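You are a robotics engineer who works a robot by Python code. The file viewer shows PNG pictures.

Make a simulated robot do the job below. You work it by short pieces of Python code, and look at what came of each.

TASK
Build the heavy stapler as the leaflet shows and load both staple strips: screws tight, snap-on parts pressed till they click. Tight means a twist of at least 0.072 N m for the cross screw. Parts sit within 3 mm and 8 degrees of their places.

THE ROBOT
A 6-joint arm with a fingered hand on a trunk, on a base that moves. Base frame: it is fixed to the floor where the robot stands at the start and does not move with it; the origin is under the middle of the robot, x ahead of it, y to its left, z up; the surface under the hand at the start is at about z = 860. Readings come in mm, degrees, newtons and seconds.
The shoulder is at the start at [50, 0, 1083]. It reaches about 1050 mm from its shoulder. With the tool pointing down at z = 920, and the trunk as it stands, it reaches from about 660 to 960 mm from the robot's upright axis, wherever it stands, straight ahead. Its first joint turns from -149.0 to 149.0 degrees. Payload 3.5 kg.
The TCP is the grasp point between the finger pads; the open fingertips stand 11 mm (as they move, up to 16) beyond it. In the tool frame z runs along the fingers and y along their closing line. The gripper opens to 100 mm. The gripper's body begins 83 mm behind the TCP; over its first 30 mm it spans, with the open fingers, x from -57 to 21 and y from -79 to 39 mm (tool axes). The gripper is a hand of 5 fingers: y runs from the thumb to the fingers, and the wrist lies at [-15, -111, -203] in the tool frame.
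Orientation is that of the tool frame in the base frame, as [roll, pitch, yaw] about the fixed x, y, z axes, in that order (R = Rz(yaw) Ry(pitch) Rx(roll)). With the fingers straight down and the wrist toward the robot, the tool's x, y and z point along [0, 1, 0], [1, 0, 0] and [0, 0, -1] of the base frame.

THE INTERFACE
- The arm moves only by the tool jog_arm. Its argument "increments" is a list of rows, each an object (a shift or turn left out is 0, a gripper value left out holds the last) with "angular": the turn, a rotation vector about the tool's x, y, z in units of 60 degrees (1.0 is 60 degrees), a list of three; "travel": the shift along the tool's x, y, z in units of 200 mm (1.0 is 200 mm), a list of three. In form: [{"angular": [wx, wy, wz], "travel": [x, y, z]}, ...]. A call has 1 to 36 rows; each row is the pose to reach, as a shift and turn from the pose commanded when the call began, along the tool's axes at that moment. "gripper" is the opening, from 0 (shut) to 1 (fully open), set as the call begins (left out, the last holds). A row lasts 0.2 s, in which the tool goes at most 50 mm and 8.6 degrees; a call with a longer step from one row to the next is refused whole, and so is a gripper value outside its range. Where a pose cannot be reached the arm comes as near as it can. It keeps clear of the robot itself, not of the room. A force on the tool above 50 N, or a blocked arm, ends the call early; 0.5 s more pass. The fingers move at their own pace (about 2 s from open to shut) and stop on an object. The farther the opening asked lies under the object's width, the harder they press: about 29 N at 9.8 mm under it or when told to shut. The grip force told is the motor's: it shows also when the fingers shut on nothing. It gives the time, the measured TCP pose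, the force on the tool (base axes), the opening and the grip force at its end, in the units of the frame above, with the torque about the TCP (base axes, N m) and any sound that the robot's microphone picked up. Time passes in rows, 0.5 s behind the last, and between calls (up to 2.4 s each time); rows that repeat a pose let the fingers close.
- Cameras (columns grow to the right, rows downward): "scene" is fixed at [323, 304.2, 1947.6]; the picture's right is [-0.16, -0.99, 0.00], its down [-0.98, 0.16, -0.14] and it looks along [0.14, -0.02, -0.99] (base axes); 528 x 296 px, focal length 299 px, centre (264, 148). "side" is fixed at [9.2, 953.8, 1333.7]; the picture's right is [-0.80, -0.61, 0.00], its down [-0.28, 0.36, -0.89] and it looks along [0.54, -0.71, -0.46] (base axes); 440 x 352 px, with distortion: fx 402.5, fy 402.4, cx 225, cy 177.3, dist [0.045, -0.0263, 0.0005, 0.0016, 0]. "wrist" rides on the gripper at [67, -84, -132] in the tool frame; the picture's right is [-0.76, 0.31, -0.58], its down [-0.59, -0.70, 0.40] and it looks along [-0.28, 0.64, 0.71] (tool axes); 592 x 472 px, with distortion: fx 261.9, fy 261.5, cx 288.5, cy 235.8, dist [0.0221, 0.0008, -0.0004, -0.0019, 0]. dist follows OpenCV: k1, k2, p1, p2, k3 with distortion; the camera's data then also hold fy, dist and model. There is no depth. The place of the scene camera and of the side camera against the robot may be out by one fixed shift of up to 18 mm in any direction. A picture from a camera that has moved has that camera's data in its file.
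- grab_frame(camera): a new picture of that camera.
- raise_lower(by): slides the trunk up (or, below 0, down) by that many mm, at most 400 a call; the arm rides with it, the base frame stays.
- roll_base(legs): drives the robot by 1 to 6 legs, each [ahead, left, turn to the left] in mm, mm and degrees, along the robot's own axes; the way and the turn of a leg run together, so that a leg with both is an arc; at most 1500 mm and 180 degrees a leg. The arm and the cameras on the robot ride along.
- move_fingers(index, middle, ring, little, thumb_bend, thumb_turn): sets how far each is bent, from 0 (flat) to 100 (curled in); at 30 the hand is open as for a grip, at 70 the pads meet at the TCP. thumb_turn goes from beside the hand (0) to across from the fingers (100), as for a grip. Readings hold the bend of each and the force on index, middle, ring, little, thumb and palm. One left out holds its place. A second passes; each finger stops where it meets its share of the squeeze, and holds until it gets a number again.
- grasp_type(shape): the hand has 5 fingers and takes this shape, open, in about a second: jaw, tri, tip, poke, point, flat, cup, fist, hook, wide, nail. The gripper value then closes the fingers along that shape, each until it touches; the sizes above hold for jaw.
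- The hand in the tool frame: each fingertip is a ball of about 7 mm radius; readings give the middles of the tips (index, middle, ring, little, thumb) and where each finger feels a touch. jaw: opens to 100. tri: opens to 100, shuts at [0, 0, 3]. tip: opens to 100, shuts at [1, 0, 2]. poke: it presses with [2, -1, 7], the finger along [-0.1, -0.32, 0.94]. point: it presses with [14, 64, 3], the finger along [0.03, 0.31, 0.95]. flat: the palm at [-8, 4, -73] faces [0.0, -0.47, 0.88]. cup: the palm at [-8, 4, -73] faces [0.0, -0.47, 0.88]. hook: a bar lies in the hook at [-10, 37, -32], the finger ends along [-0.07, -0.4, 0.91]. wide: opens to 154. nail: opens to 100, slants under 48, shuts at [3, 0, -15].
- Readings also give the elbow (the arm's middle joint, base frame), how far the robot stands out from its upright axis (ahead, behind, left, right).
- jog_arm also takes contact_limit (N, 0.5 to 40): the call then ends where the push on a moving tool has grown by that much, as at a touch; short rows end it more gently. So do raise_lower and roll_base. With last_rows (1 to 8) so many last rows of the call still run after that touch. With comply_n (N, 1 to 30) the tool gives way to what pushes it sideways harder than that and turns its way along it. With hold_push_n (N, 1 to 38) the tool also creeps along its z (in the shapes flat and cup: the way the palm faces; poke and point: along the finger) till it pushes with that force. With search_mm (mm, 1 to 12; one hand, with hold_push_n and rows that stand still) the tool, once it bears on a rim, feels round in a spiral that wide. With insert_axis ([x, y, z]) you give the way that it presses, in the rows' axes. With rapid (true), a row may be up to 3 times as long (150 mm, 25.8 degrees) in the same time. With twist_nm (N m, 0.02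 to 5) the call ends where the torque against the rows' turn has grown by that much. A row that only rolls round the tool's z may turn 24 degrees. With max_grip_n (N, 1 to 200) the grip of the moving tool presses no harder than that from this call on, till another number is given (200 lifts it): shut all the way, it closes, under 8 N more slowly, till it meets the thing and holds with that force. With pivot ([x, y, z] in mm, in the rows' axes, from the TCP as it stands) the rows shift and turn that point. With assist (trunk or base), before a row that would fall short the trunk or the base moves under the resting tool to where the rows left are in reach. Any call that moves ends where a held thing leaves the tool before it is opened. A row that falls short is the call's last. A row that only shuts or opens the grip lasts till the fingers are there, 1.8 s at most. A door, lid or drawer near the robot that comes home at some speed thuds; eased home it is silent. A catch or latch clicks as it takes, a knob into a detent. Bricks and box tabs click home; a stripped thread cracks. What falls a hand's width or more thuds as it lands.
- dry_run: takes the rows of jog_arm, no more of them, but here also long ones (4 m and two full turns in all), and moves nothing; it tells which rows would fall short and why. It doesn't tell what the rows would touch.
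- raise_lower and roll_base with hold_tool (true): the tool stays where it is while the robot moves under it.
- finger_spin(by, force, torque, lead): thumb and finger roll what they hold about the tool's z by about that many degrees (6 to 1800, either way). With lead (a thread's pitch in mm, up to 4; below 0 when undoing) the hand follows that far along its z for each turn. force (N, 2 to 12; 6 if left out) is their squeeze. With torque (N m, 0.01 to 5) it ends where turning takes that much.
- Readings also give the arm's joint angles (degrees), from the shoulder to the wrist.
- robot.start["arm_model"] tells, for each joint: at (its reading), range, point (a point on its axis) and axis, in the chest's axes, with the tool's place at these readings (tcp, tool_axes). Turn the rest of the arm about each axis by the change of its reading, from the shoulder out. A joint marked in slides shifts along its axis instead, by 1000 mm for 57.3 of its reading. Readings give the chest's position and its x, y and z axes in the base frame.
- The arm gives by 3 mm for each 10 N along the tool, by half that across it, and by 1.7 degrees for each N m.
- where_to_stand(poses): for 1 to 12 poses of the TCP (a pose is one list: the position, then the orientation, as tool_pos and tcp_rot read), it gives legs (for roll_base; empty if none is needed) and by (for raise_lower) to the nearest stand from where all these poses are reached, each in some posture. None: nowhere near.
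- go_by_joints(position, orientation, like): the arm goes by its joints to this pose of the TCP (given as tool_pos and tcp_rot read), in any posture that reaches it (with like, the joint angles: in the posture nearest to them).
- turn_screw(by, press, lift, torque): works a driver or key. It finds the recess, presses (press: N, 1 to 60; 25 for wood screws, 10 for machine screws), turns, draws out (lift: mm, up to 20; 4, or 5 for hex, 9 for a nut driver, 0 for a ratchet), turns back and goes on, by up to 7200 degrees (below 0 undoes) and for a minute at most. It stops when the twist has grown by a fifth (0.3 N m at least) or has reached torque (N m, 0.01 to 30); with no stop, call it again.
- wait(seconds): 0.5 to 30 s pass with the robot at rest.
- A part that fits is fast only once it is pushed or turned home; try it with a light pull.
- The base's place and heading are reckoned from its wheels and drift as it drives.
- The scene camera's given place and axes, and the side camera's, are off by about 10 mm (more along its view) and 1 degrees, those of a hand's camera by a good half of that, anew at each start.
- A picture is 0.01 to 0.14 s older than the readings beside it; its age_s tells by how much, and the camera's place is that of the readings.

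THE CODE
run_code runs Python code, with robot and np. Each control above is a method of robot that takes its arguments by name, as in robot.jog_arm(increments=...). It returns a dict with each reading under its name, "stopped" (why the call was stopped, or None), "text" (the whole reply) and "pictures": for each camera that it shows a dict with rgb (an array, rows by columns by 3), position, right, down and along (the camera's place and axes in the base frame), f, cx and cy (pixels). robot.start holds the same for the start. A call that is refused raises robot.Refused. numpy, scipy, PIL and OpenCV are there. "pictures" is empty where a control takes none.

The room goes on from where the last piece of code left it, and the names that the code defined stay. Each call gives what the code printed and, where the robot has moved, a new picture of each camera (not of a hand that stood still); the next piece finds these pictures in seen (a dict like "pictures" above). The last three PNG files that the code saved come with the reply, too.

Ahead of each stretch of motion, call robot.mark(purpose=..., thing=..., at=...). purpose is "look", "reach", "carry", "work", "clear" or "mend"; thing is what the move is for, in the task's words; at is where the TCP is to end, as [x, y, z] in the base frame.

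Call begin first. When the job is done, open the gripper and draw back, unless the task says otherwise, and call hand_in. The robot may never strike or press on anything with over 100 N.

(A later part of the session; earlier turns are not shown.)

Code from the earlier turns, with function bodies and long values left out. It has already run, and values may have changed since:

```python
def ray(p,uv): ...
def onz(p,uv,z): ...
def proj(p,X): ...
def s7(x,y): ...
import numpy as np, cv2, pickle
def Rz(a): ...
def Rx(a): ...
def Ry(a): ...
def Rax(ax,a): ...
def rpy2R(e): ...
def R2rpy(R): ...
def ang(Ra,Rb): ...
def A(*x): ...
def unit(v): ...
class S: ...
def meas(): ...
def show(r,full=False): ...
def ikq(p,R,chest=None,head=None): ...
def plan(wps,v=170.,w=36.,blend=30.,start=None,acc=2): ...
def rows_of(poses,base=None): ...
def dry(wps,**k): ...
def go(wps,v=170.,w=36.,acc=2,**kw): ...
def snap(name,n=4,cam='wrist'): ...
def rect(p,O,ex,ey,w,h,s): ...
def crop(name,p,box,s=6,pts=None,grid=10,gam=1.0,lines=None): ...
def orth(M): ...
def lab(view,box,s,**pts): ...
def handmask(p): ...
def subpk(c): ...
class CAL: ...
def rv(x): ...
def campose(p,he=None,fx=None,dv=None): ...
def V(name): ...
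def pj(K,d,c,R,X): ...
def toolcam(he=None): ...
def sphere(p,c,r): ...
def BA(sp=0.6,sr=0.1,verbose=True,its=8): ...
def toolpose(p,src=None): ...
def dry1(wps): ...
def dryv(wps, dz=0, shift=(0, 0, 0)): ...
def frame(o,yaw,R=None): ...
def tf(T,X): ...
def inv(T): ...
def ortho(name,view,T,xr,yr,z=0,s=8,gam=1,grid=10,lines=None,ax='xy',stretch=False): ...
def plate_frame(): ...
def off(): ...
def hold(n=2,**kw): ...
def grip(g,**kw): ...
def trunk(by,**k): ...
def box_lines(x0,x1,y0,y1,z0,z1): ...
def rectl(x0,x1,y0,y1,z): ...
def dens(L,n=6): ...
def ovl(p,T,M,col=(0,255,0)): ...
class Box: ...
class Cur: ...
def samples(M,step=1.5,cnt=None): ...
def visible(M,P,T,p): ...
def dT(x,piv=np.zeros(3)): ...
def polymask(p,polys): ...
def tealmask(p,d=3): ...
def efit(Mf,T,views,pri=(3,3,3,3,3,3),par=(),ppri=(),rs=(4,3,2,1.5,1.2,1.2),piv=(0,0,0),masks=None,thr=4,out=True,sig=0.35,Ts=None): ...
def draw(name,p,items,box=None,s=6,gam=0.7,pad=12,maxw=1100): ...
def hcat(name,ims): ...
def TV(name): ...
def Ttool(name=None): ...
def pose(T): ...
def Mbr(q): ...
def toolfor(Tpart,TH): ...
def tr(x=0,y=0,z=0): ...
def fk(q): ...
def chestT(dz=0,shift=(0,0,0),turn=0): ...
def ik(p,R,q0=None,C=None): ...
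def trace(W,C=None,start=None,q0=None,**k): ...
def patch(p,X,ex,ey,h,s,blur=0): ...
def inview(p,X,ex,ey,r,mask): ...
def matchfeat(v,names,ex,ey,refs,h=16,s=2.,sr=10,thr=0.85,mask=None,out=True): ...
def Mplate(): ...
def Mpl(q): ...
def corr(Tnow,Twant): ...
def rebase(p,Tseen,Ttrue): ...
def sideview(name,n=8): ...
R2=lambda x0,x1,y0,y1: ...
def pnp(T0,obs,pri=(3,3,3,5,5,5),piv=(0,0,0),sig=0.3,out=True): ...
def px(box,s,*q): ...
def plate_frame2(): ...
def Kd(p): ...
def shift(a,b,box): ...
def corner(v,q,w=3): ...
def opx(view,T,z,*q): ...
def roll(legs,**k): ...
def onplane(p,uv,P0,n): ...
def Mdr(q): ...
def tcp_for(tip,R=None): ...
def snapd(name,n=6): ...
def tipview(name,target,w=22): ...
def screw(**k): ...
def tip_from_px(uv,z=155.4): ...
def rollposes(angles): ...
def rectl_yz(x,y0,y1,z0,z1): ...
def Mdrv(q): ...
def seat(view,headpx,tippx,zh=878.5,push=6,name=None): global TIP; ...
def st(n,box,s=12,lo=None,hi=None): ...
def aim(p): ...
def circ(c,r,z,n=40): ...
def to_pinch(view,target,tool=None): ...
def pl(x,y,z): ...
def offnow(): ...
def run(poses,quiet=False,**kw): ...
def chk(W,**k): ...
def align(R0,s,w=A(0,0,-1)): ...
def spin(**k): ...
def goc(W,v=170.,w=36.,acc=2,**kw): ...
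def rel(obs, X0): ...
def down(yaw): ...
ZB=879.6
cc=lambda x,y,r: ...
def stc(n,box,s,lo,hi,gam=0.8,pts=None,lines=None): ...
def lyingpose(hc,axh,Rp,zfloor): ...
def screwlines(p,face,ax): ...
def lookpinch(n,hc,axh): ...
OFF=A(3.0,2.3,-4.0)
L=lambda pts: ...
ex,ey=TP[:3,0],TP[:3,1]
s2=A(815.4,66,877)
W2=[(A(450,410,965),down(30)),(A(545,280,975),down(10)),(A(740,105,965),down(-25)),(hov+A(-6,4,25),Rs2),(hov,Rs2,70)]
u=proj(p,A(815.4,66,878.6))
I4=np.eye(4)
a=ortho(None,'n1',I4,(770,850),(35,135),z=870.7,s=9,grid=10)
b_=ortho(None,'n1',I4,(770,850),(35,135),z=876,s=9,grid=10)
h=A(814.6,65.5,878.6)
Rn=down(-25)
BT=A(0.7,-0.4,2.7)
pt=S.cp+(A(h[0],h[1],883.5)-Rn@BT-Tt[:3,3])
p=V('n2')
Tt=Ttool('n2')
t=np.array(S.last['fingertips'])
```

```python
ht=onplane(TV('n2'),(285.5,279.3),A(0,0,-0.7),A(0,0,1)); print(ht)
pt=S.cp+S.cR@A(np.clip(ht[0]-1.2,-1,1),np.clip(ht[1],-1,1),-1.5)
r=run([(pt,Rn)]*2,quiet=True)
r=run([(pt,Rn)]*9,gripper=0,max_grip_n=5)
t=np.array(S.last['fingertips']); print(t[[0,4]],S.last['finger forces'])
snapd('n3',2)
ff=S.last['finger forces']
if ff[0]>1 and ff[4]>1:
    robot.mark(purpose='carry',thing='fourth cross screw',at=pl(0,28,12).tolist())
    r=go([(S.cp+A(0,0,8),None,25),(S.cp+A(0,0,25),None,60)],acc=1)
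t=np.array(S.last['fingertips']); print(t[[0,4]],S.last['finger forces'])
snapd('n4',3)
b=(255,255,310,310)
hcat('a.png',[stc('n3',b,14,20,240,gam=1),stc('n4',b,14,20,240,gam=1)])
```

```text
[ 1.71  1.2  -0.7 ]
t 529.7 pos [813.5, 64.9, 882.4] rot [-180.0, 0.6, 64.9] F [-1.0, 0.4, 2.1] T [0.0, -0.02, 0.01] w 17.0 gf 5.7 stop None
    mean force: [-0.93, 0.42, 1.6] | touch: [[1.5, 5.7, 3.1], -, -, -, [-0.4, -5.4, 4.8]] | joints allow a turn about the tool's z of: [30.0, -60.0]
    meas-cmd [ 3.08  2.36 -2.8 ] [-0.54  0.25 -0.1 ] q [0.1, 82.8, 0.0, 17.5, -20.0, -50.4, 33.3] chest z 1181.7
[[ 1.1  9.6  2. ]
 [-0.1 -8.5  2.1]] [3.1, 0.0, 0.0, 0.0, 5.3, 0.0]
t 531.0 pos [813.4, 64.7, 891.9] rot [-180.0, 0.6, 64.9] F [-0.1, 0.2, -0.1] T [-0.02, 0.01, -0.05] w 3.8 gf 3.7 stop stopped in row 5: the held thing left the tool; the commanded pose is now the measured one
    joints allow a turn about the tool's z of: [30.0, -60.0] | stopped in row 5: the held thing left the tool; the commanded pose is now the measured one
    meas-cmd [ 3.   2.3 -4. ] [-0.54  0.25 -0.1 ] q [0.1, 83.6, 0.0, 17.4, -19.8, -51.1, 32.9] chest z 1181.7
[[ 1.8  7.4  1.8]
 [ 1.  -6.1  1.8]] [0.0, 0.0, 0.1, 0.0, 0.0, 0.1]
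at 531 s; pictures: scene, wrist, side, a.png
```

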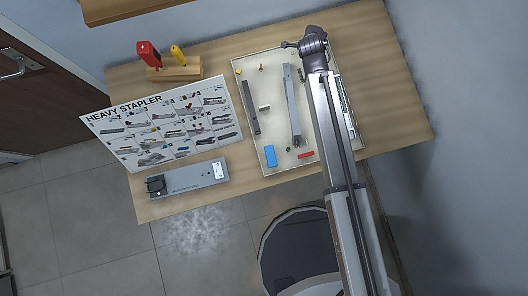

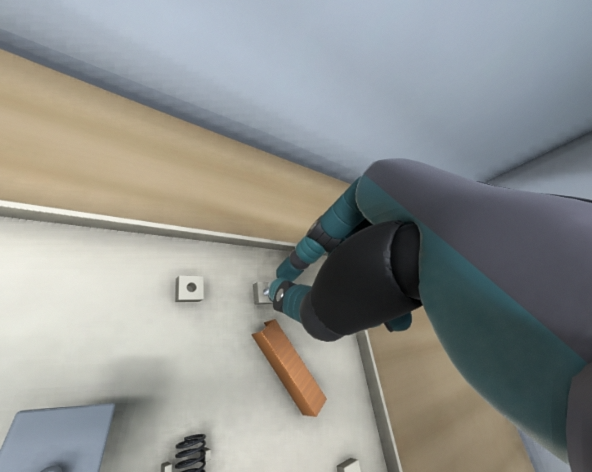

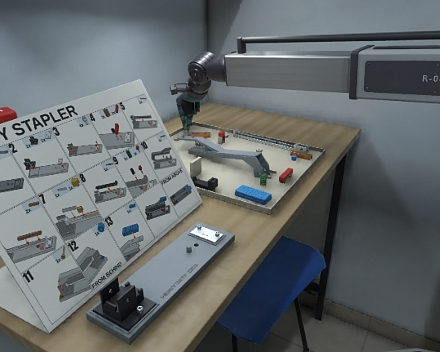

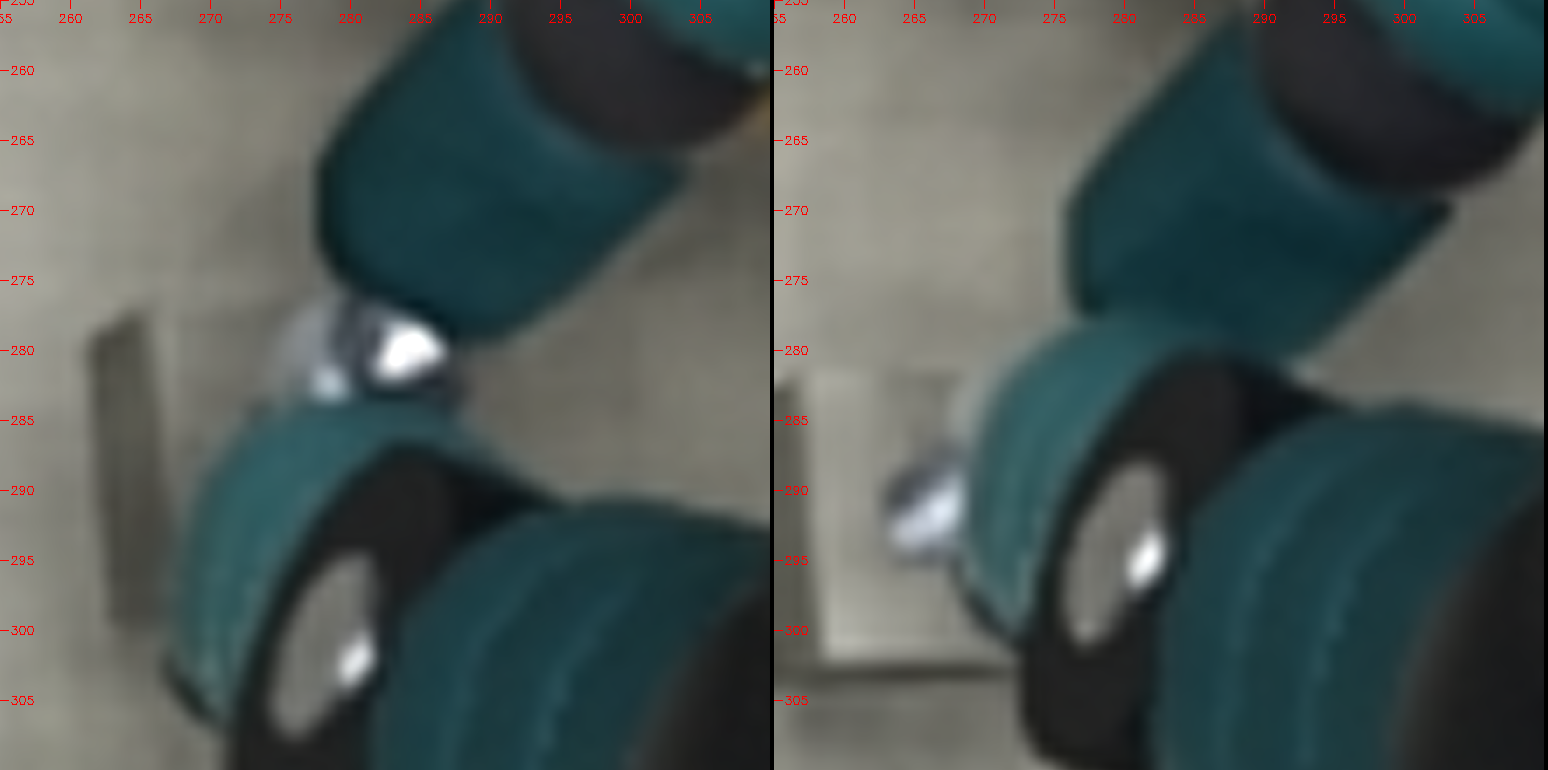

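```python
tc=toolcam()
for n,uv in (('i4',(278.9,281.1)),('j3',(273.8,283.8)),('j4',(275.7,284.2))):
    print(n,[onz(tc,uv,z).round(1) for z in(1,2,3,4,5)])
print('head i2',onz(tc,(290.6,277),-10.4),'j2',onz(tc,(291.7,277.7),-11.3))
b=(268,258,308,294)
def scr(top,ax): return screwlines(tc,A(*top),A(*ax))
hcat('a.png',[stc('i4',b,15,10,220,lines=scr((3.7,-1.2,-10.5),(0,0,1))),stc('j3',b,15,10,240,lines=scr((3.7,-1.2,-10.5),(0,0,1))),stc('j4',b,15,5,160,lines=scr((3.7,-1.2,-10.5),(0,0,1)))])
hcat('b.png',[st(n,(int(proj(V(n),S.views[n]['tp'])[0])-12,int(proj(V(n),S.views[n]['tp'])[1])-16,int(proj(V(n),S.views[n]['tp'])[0])+12,int(proj(V(n),S.views[n]['tp'])[1])+8),30,10,220) for n in('i4s','j3s')])
```

```text
i4 [array([ 4.7, -1.6,  1. ]), array([ 4.2, -1. ,  2. ]), array([ 3.8, -0.3,  3. ]), array([3.3, 0.3, 4. ]), array([2.9, 1. , 5. ])]
j3 [array([ 7.1, -5.3,  1. ]), array([ 6.7, -4.6,  2. ]), array([ 6.3, -4. ,  3. ]), array([ 5.9, -3.4,  4. ]), array([ 5.4, -2.8,  5. ])]
j4 [array([ 5.9, -4.7,  1. ]), array([ 5.4, -4.1,  2. ]), array([ 5. , -3.5,  3. ]), array([ 4.6, -2.9,  4. ]), array([ 4.1, -2.3,  5. ])]
head i2 [  3.78  -1.89 -10.4 ] j2 [  3.4   -2.46 -11.3 ]
at 531 s; pictures: a.png, b.png
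```

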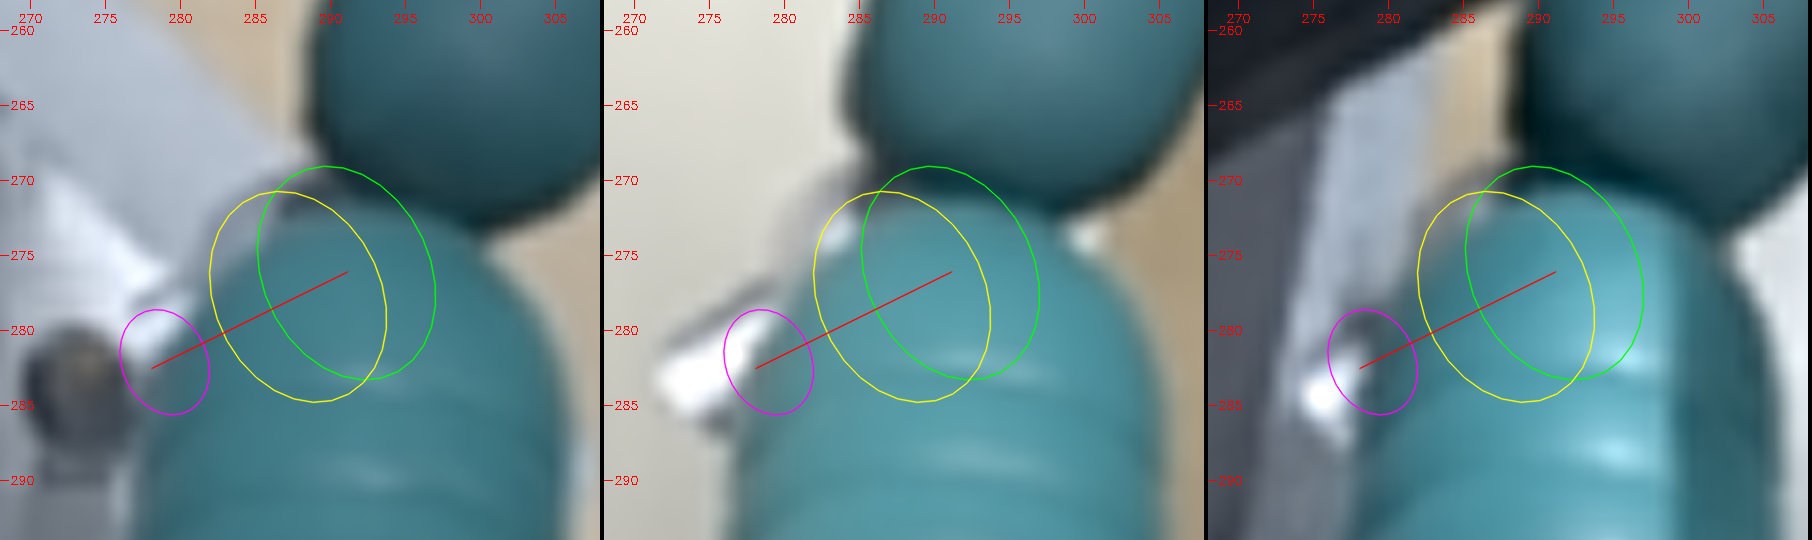

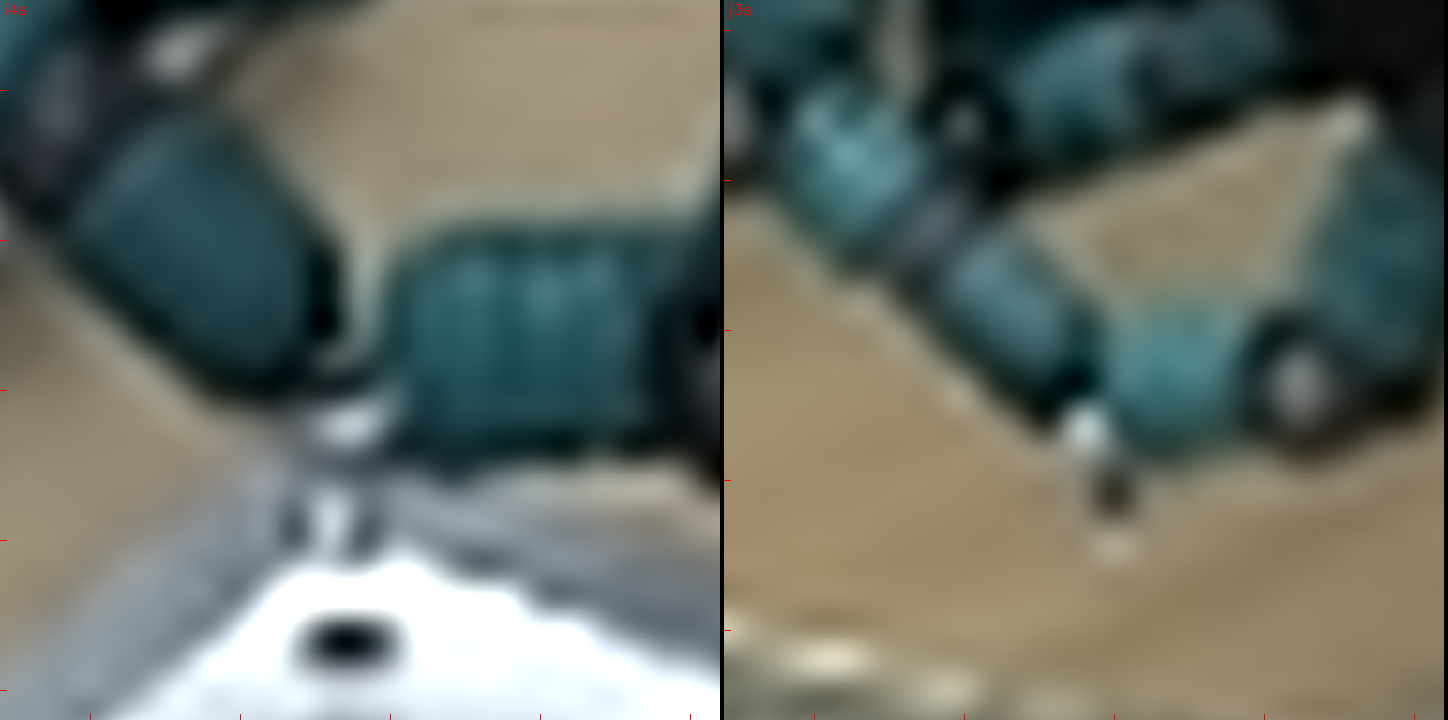

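```python
Tt=Ttool('n2'); Rr=Tt[:3,:3]; u_=Rz(6.7)@A(1,0,0); v_=Rz(6.7)@A(0,1,0)
for zb in (6,7.2,8.4):
    c=onz(tc,(267.5,274.3),zb); bc=c+Rr.T@(-6.7*u_-6.7*v_)
    best=min(np.arange(-4,4,0.1),key=lambda z:np.linalg.norm((onz(tc,(285.5,279.3),z)-bc)[:2]))
    print(zb,bc.round(1),round(best,1),onz(tc,(285.5,279.3),best).round(1))
r=robot.grasp_type(shape='nail'); S.last=r
snapd('n5',8); p=V('n5')
u=proj(p,h)
hcat('a.png',[stc('n5',(int(u[0])-30,int(u[1])-22,int(u[0])+20,int(u[1])+25),20,20,240,gam=1,pts=[u])]); print(S.last['tool_pos'],S.cp)
```

```text
6 [ 2.3 -1.3  6.1] -3.6 [ 3.1 -0.7 -3.6]
7.2 [ 1.8 -0.6  7.3] -2.5 [ 2.6 -0.  -2.5]
8.4 [1.4 0.2 8.5] -1.5 [ 2.1  0.7 -1.5]
[814.6, 64.9, 894.3] [810.4  62.4 895.9]
at 538 s; pictures: scene, wrist, side, a.png
```

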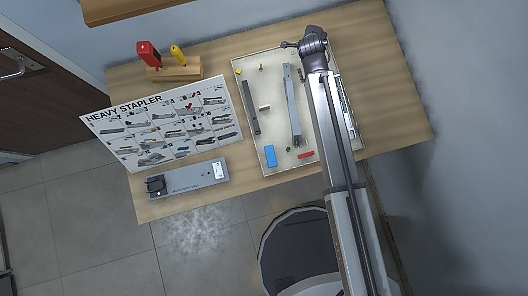

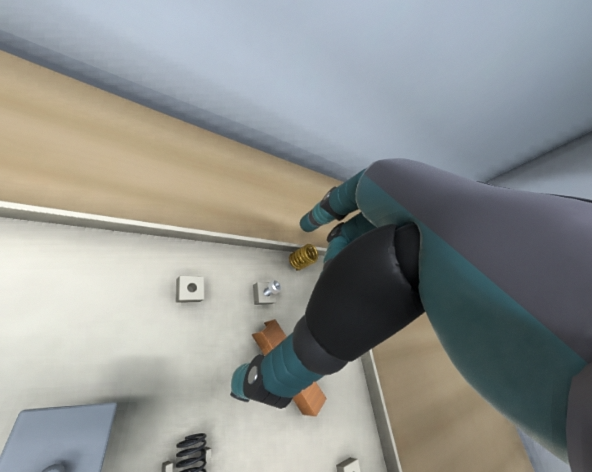

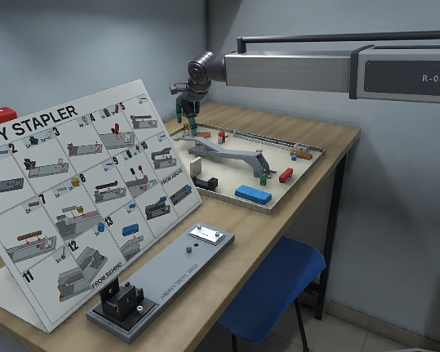

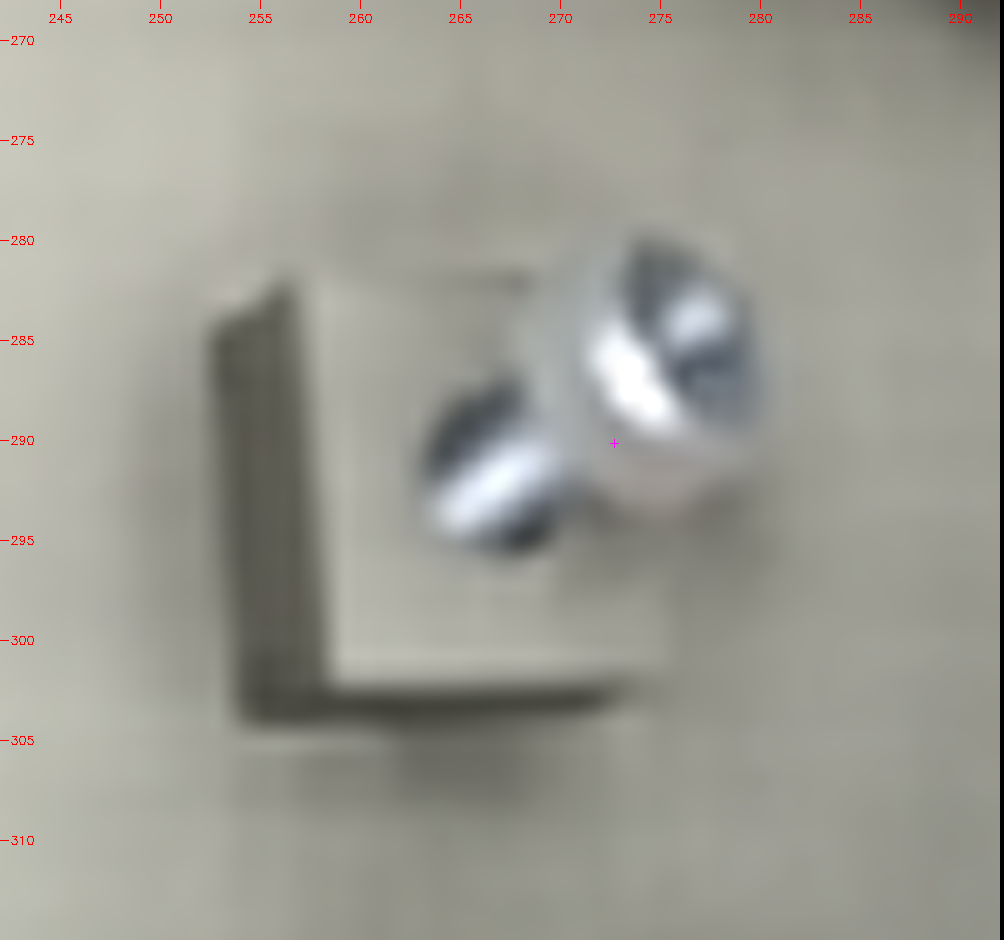

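```python
Tt=Ttool('n5'); ZBK=872.3
cs=onz(p,[(256.7,281.6),(258.5,302.3),(275.3,301.3)],ZBK); bc=(cs[0]+cs[2])/2; print(cs,np.linalg.norm(cs[0]-cs[1]),np.linalg.norm(cs[2]-cs[1]),bc,proj(p,bc))
c=np.array(p['position']); v=ray(p,(276.2,285.2))[0]
ims=[]
for zt in (7,8.2,9.5):
    top=c+v*((ZBK+zt-c[2])/v[2]); ax=unit(bc-top); print(zt,(top-bc).round(1),np.linalg.norm(top-bc).round(1),np.degrees(np.arccos(-ax[2])).round())
    a=unit(np.cross(ax,A(1,0,0))); b2=np.cross(ax,a); t=np.linspace(0,2*np.pi,30)[:,None]
    C=lambda s,r: proj(p,top+ax*s+r*(np.cos(t)*a+np.sin(t)*b2))
    ims.append(stc('n5',(258,275,286,300),21,20,240,gam=1,lines=[C(0,3.6),(C(3.3,4.35),(255,255,0)),(proj(p,circ(bc,2.65,ZBK)),(255,0,255))]))
hcat('a.png',ims)
```

```text
[[820.95  74.2  872.3 ]
 [807.16  72.58 872.3 ]
 [809.21  59.34 872.3 ]] 13.879865008722932 13.39752869799351 [815.08  66.77 872.3 ] [266.07 291.52]
7 [ 3.1 -3.7  7. ] 8.5 34.0
8.2 [ 2.6 -2.9  8.2] 9.1 25.0
9.5 [ 2.2 -2.   9.5] 9.9 17.0
at 538 s; pictures: a.png
```

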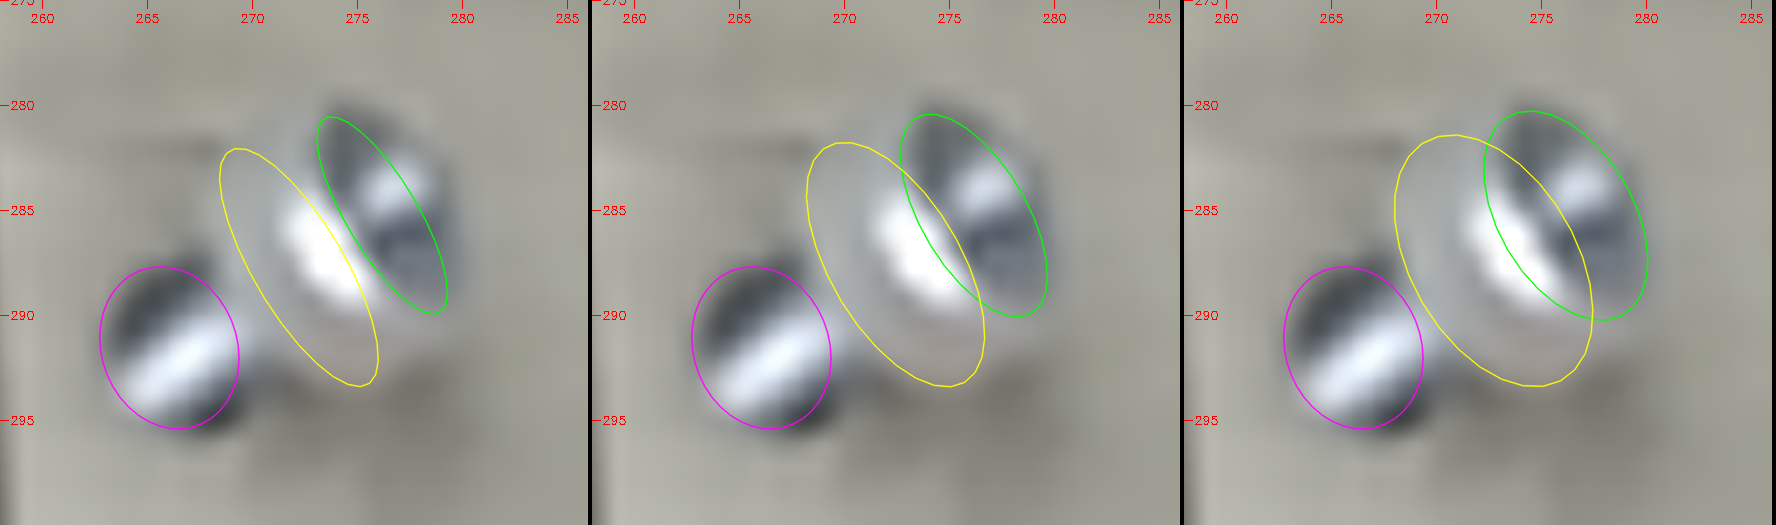

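```python
P2=onz(tc,(267.5,274.3),7.2)-A(0.5,1.0,0)
dz=min(np.arange(8,20,0.1),key=lambda d:np.linalg.norm(proj(tc,P2+A(0,0,d))-A(256.7,281.6))); print(dz,proj(tc,P2+A(0,0,dz)))
ZBK=0.6*(Tt[2,3]-7.2-dz)+0.4*872.6; print(ZBK,Tt[2,3])
cs=onz(p,[(256.7,281.6),(275.3,301.3)],ZBK); bc=cs.mean(0); top=bc+A(0,0,9.2)
Rn=down(-43); HT=A(3.6,-1.2,-10.3)
pt=S.cp+(top-Rn@HT-Tt[:3,3]); print(pt,ikq(pt,Rn),ikq(pt+A(0,0,10),Rn))
robot.mark(purpose='reach',thing='fourth cross screw',at=(pt+OFF).tolist())
r=run([(S.cp,S.cR)]*2,gripper=0.17,max_grip_n=200,quiet=True)
r=goc([(pt+A(0,0,14),Rn,30),(pt,Rn,25)],acc=1,contact_limit=2)
snapd('n6',8); p=V('n6'); print(S.last['fingertips'])
hcat('a.png',[stc('n6',(262,250,317,300),18,20,240,gam=1,pts=[proj(tc,HT),proj(p,bc)],lines=[proj(p,circ(bc,2.65,ZBK))])])
```

```text
13.69999999999998 [256.88 281.88]
872.9894263133895 894.1490438556491
[808.15  60.71 873.64] {'L': 795, 'el': np.float64(-7.6), 'az': np.float64(1.7), 'j6': np.float64(58.1), 'ok': True} {'L': 793, 'el': np.float64(-6.9), 'az': np.float64(1.7), 'j6': np.float64(58.7), 'ok': True}
t 543.0 pos [811.4, 62.8, 871.6] rot [179.7, 0.4, 47.0] F [-0.5, 0.0, -0.2] T [-0.03, 0.0, -0.01] w 17.9 gf 0.1 stop None
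    joints allow a turn about the tool's z of: [10.0, -70.0]
    meas-cmd [ 3.25  2.09 -2.04] [-0.5   0.05  0.  ] q [-2.1, 82.1, 0.0, 18.3, -30.8, -58.3, 56.1] chest z 1181.7
[[3.1, 15.6, -14.2], [-9.7, -12.9, -32.1], [-24.4, -17.2, -40.8], [-33.2, -15.9, -48.6], [3.3, -17.2, -15.1]]
at 543 s; pictures: scene, wrist, side, a.png
```

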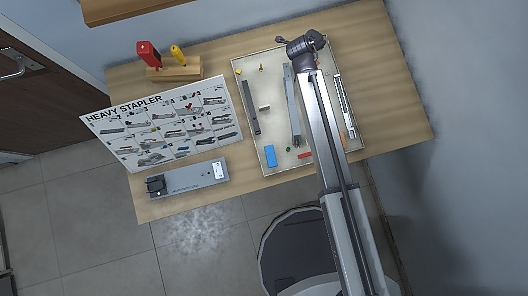

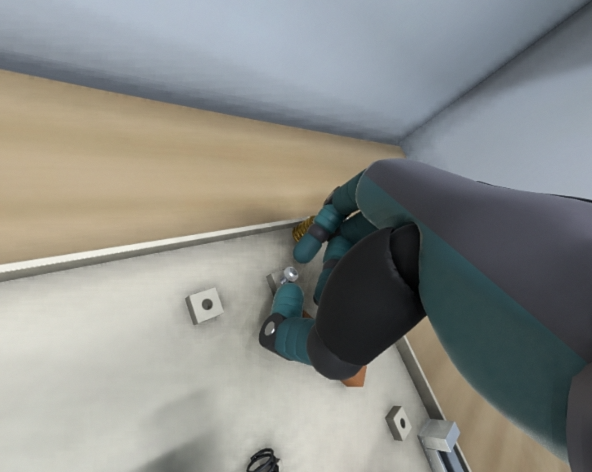

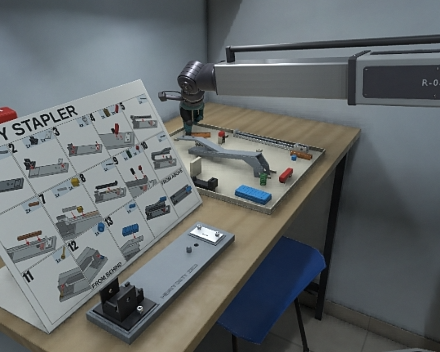

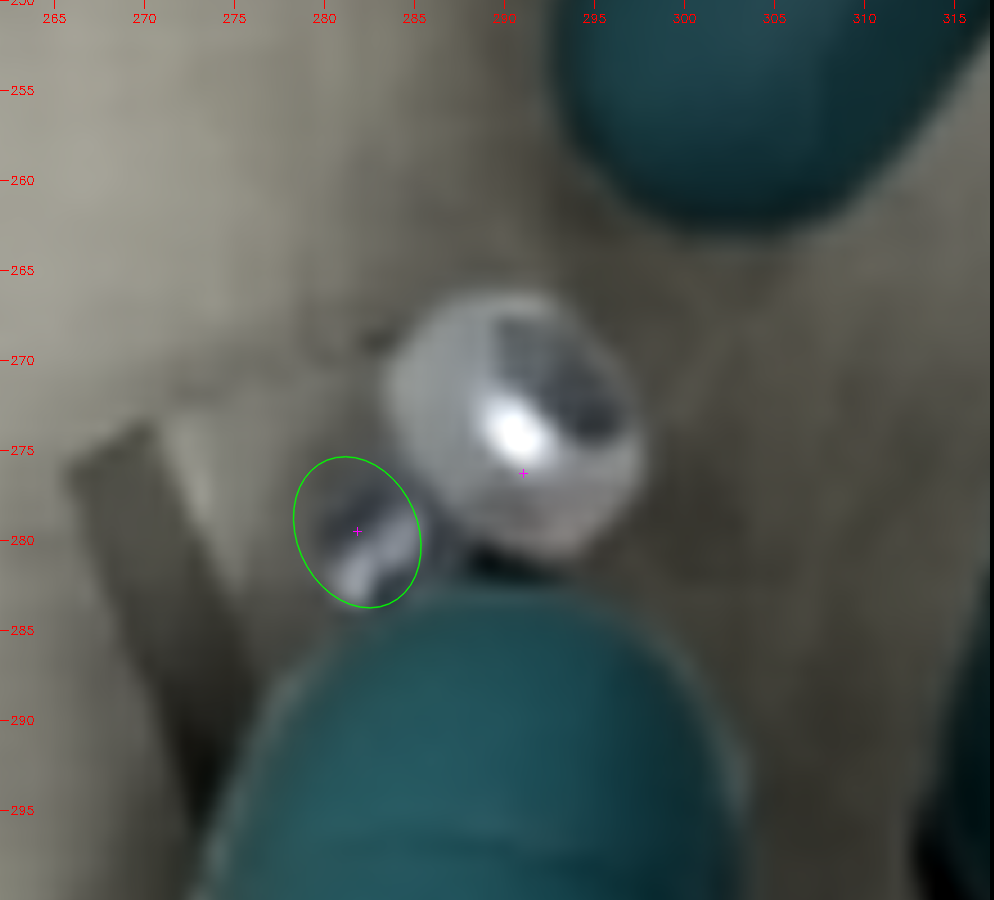

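```python
Tt=Ttool('n6'); Rr=Tt[:3,:3]; zb=Tt[2,3]-ZBK
c1=onz(tc,(270.5,273.3),zb)+Rr.T@(-6.7*u_-6.7*v_); c2=onz(tc,(283,280.5),zb); hd=onz(tc,(293,271.2),zb-8.8); print(zb,c1,c2,hd)
cx=0.25*c1[0]+0.25*c2[0]+0.5*hd[0]; cy=0.5*(c1[1]+c2[1])
pt=S.cp+S.cR@A(np.clip(cx-3.6,-1.2,1.2),np.clip(cy+1.0,-1.2,1.2),0); print(pt-S.cp)
OFF=A(3.3,2.2,-4.2); hb=pl(0.3,28.5,3.2); Rb=down(84); SHT=A(3.8,-0.8,3.2)
W=[(pt+A(0,0,7),Rn,30),(pt+A(-4,2,45),down(-40),130),(A(690,110,956),down(-12)),(A(535,295,958),down(28)),(A(450,420,950),down(52)),(A(428,590,932),down(80)),(aim(hb+5*ey+A(0,0,30)-Rb@SHT),Rb),(aim(hb+1.5*ey+A(0,0,7.5)-Rb@SHT),None,90)]
trace(W,v=240,w=42,start=(pt,Rn),q0=np.array(S.last['joint angles'])); assert chk(W,v=240,w=42,acc=1,start=(pt,Rn))
r=run([(pt,Rn)]*2,quiet=True)
r=run([(pt,Rn)]*8,gripper=0,max_grip_n=7)
t=np.array(S.last['fingertips']); print(t[[0,4]],S.last['finger forces']); ff=S.last['finger forces']
snapd('n7',1)
if ff[0]>1.5 and ff[4]>1.5 and t[0,1]-t[4,1]<19:
    robot.mark(purpose='carry',thing='fourth cross screw',at=(hb+A(0,0,8)).tolist())
    r=go(W,v=240,w=42,acc=1)
t=np.array(S.last['fingertips']); print(t[[0,4]],S.last['finger forces'])
snapd('n8',2); p=V('n8')
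hcat('a.png',[stc('n7',(262,258,308,298),14,10,220,lines=scr((3.7,-1.2,-10.5),(0,0,1))),stc('n8',(255,258,305,300),22,5,140,gam=0.7,lines=scr((3.7,-1.2,-10.5),(0,0,1))+[(proj(p,circ(hb,3.2,ZB)),(0,255,255))])])
```

```text
-1.6715564182823073 [ 3.52 -1.44 -1.59] [ 3.46 -1.24 -1.67] [  3.68   2.5  -10.47]
[-0.26  0.22  0.  ]
n 23 min [-43.3  82.5   0.    2.1 -30.  -59.  -50.7] max [ -1.6  88.    0.   18.   28.  -50.9  55.4] end [-43.3  82.9   0.   11.4  28.  -56.4 -50.7] bad []
t 546.4 pos [811.3, 63.1, 872.1] rot [179.7, 0.4, 47.0] F [-1.4, 0.9, 1.0] T [0.0, -0.03, -0.01] w 0.0 gf 7.2 stop None
    mean force: [-0.36, 0.52, 0.45] | joints allow a turn about the tool's z of: [10.0, -70.0]
    meas-cmd [ 3.4   2.17 -1.54] [-0.5   0.05  0.  ] q [-2.1, 82.1, 0.0, 18.3, -30.8, -58.3, 56.0] chest z 1181.7
[[  5.    1.8 -18.1]
 [  2.4  -6.8 -14.6]] [0.0, 0.0, 0.0, 0.0, 0.0, 0.0]
[[  5.    1.8 -18.1]
 [  2.4  -6.8 -14.6]] [0.0, 0.0, 0.0, 0.0, 0.0, 0.0]
at 546 s; pictures: scene, wrist, side, a.png
```

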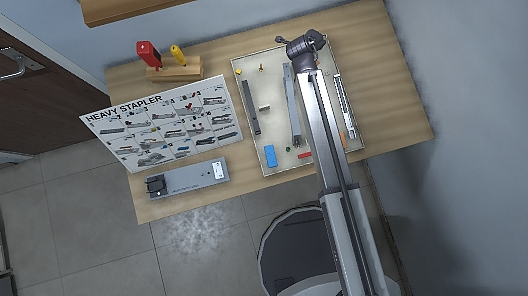

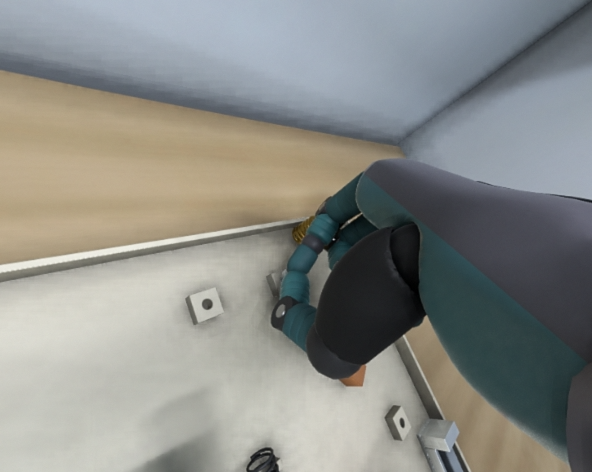

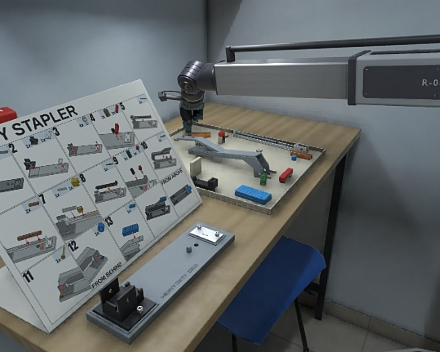

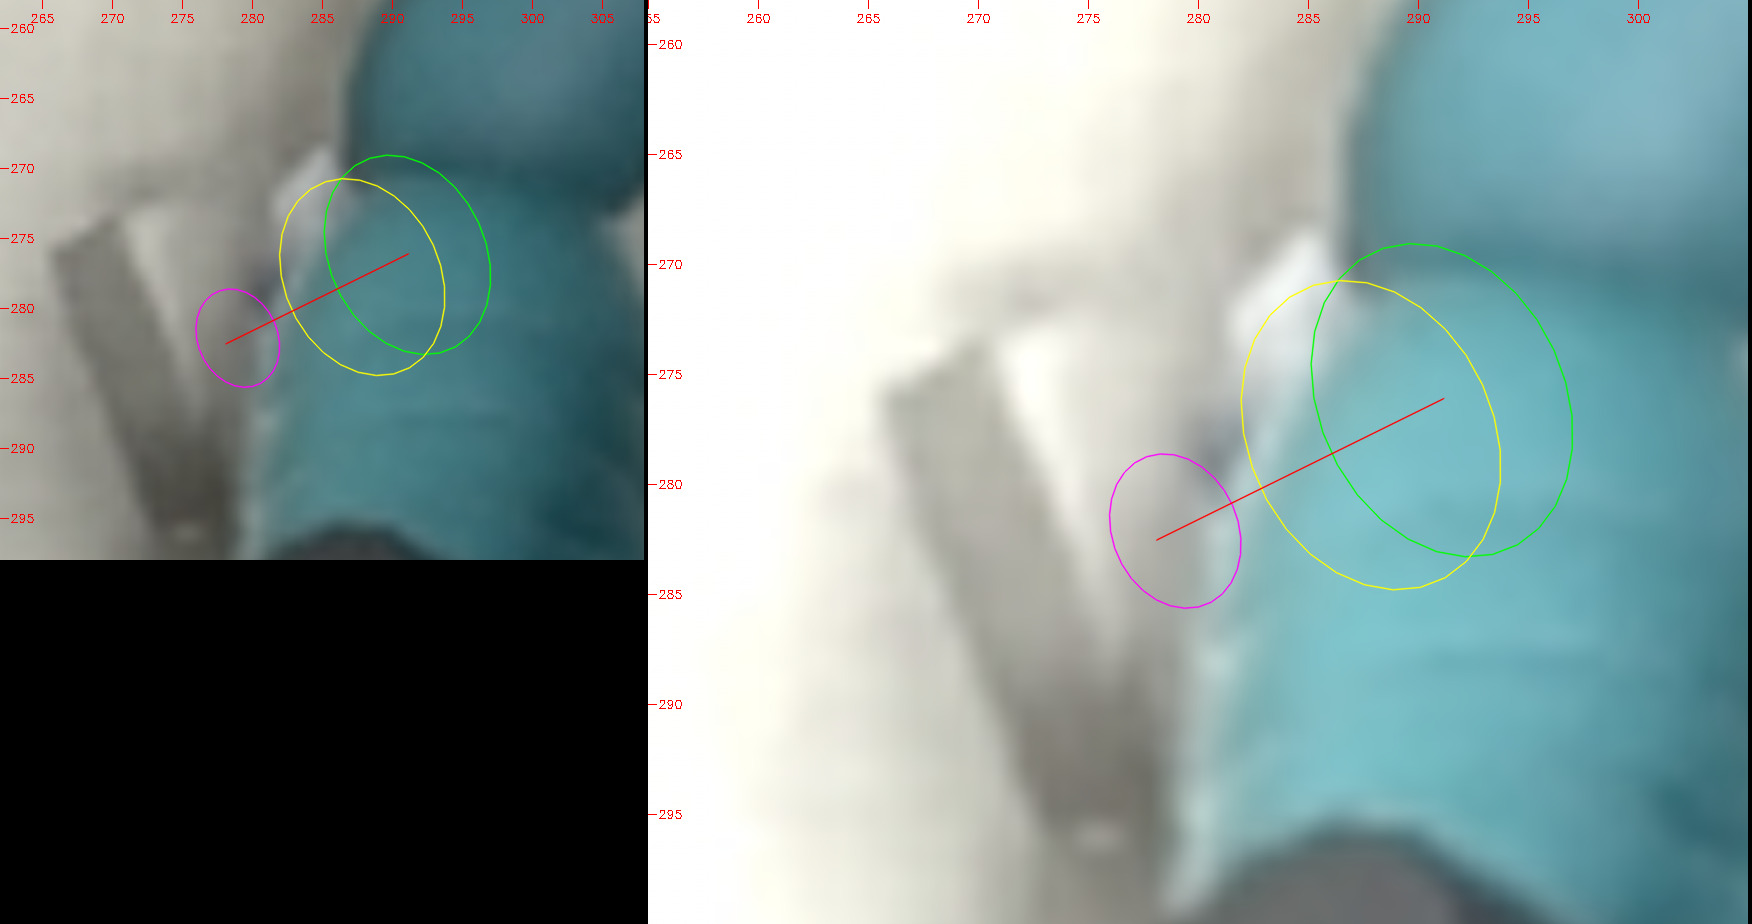

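```python
r=run([(S.cp,S.cR)]*3,gripper=0.17,max_grip_n=200)
snapd('n9',8); p=V('n9'); print(S.last['fingertips'])
b=(262,255,312,295)
hcat('a.png',[stc('n9',b,16,20,220,gam=1),stc('i2',b,16,20,240,gam=1)])
```

```text
t 547.8 pos [811.4, 62.8, 871.9] rot [179.7, 0.4, 47.0] F [-0.3, -0.3, -0.9] T [-0.01, -0.01, 0.03] w 17.8 gf 0.0 stop None
    mean force: [0.07, 0.5, 0.27] | joints allow a turn about the tool's z of: [10.0, -70.0]
    meas-cmd [ 3.5   1.87 -1.74] [-0.5   0.05  0.  ] q [-2.1, 82.1, 0.0, 18.3, -30.8, -58.3, 56.0] chest z 1181.7
[[3.0, 16.2, -14.1], [-9.2, -12.3, -32.6], [-23.7, -16.6, -41.1], [-32.6, -16.1, -49.9], [2.9, -16.9, -14.7]]
at 548 s; pictures: scene, wrist, side, a.png
```

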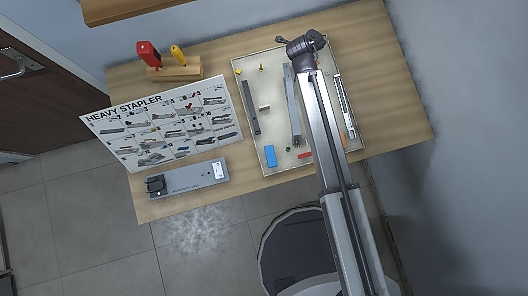

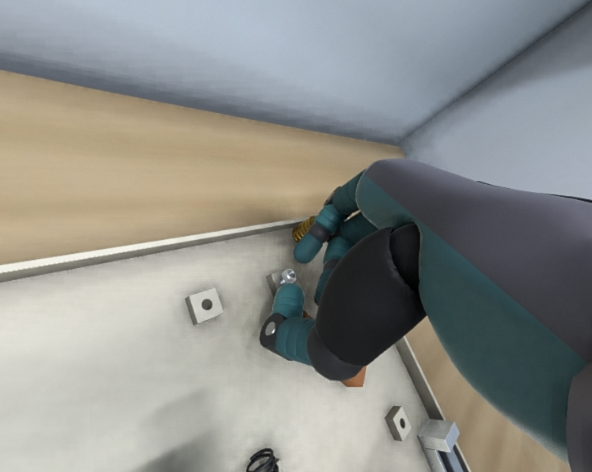

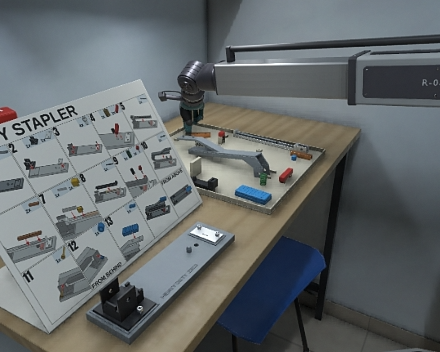

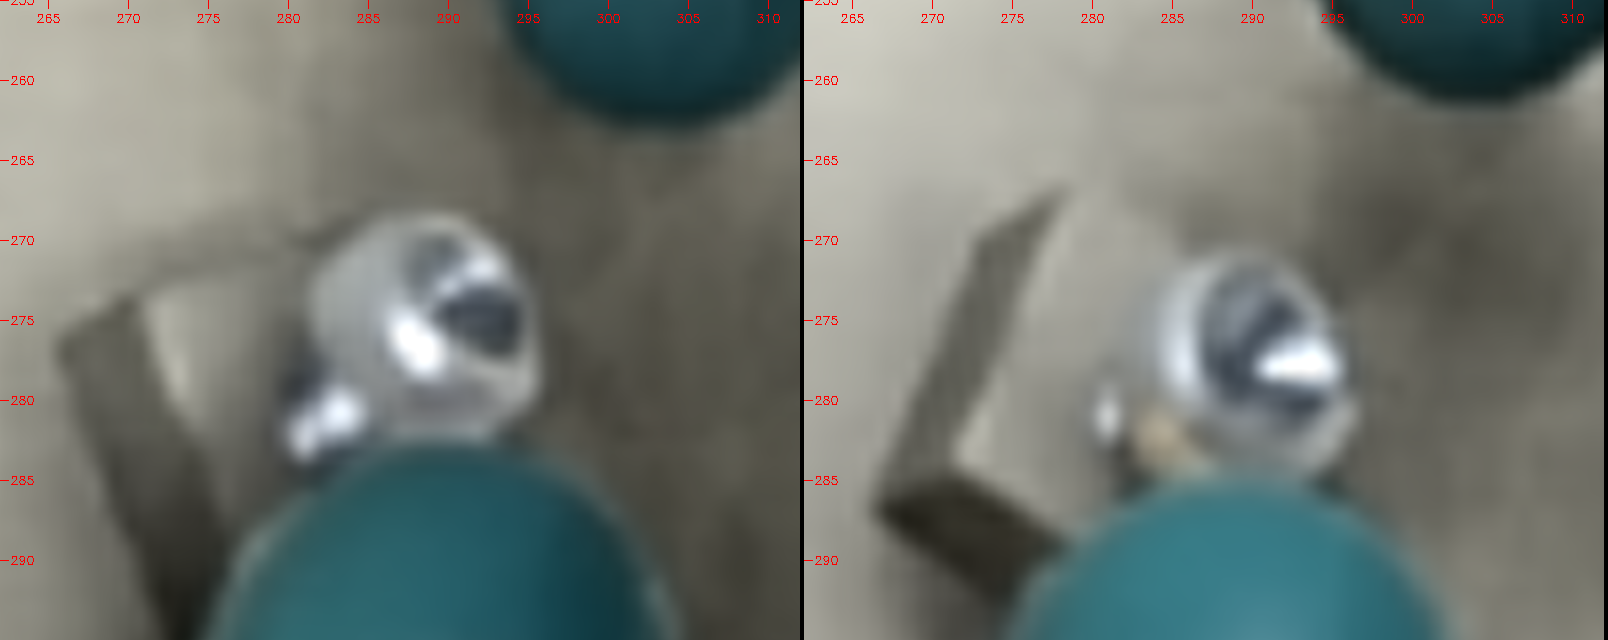

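```python
print(onz(tc,(290.8,273.7),-8.5),onz(tc,(282.8,280.5),-0.8))
pt=S.cp+S.cR@A(-0.3,0.6,2.7)
W=[(pt+A(0,0,7),Rn,30),(pt+A(-4,2,45),down(-40),130)]+W[2:]
r=run([(pt,Rn)]*2,quiet=True)
r=run([(pt,Rn)]*8,gripper=0,max_grip_n=7)
t=np.array(S.last['fingertips']); print(t[[0,4]],S.last['finger forces']); ff=S.last['finger forces']
snapd('n10',1)
if ff[0]>1.5 and ff[4]>1.5 and t[0,1]-t[4,1]<19:
    robot.mark(purpose='carry',thing='fourth cross screw',at=(hb+A(0,0,8)).tolist())
    r=go(W,v=240,w=42,acc=1)
t=np.array(S.last['fingertips']); print(t[[0,4]],S.last['finger forces'])
snapd('n11',2); p=V('n11')
hcat('a.png',[stc('n10',(262,258,308,298),14,10,220,lines=scr((3.7,-1.2,-10.5),(0,0,1))),stc('n11',(255,258,305,300),22,5,140,gam=0.7,lines=scr((3.7,-1.2,-10.5),(0,0,1))+[(proj(p,circ(hb,3.2,ZB)),(0,255,255))])])
```

```text
[ 3.49  1.47 -8.5 ] [ 3.18 -0.75 -0.8 ]
t 551.1 pos [811.9, 62.8, 868.5] rot [179.7, 0.4, 47.0] F [0.4, 0.3, 0.9] T [0.04, 0.0, 0.03] w 1.1 gf 2.6 stop None
    mean force: [0.38, -0.22, 1.05] | touch: [[3.6, 4.5, -9.2], -, -, -, [2.9, -4.8, -8.3]] | joints allow a turn about the tool's z of: [10.0, -70.0]
    meas-cmd [ 3.77  2.5  -2.44] [-0.5   0.05  0.  ] q [-2.0, 81.9, 0.0, 18.3, -30.8, -58.1, 56.1] chest z 1181.7
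[[  4.3   6.3 -16. ]
 [  1.5  -9.8 -15.6]] [4.1, 0.0, 0.0, 0.0, 2.6, 0.0]
t 556.0 pos [418.3, 679.5, 887.2] rot [-179.4, 0.1, 174.2] F [-0.2, -0.1, 0.7] T [-0.02, 0.01, 0.0] w 0.2 gf 4.1 stop None
    touch: [[4.3, 4.1, -8.5], -, -, -, [2.9, -3.8, -8.6]] | joints allow a turn about the tool's z of: [150.0, -70.0]
    meas-cmd [ 3.24  4.11 -7.27] [-0.61 -0.04  0.2 ] q [-43.3, 82.3, 0.0, 11.9, 27.7, -56.3, -50.8] chest z 1184.1
[[  4.5   7.2 -16.2]
 [  1.5  -9.8 -15.6]] [2.9, 0.0, 0.0, 0.0, 2.7, 0.0]
at 556 s; pictures: scene, wrist, side, a.png
```

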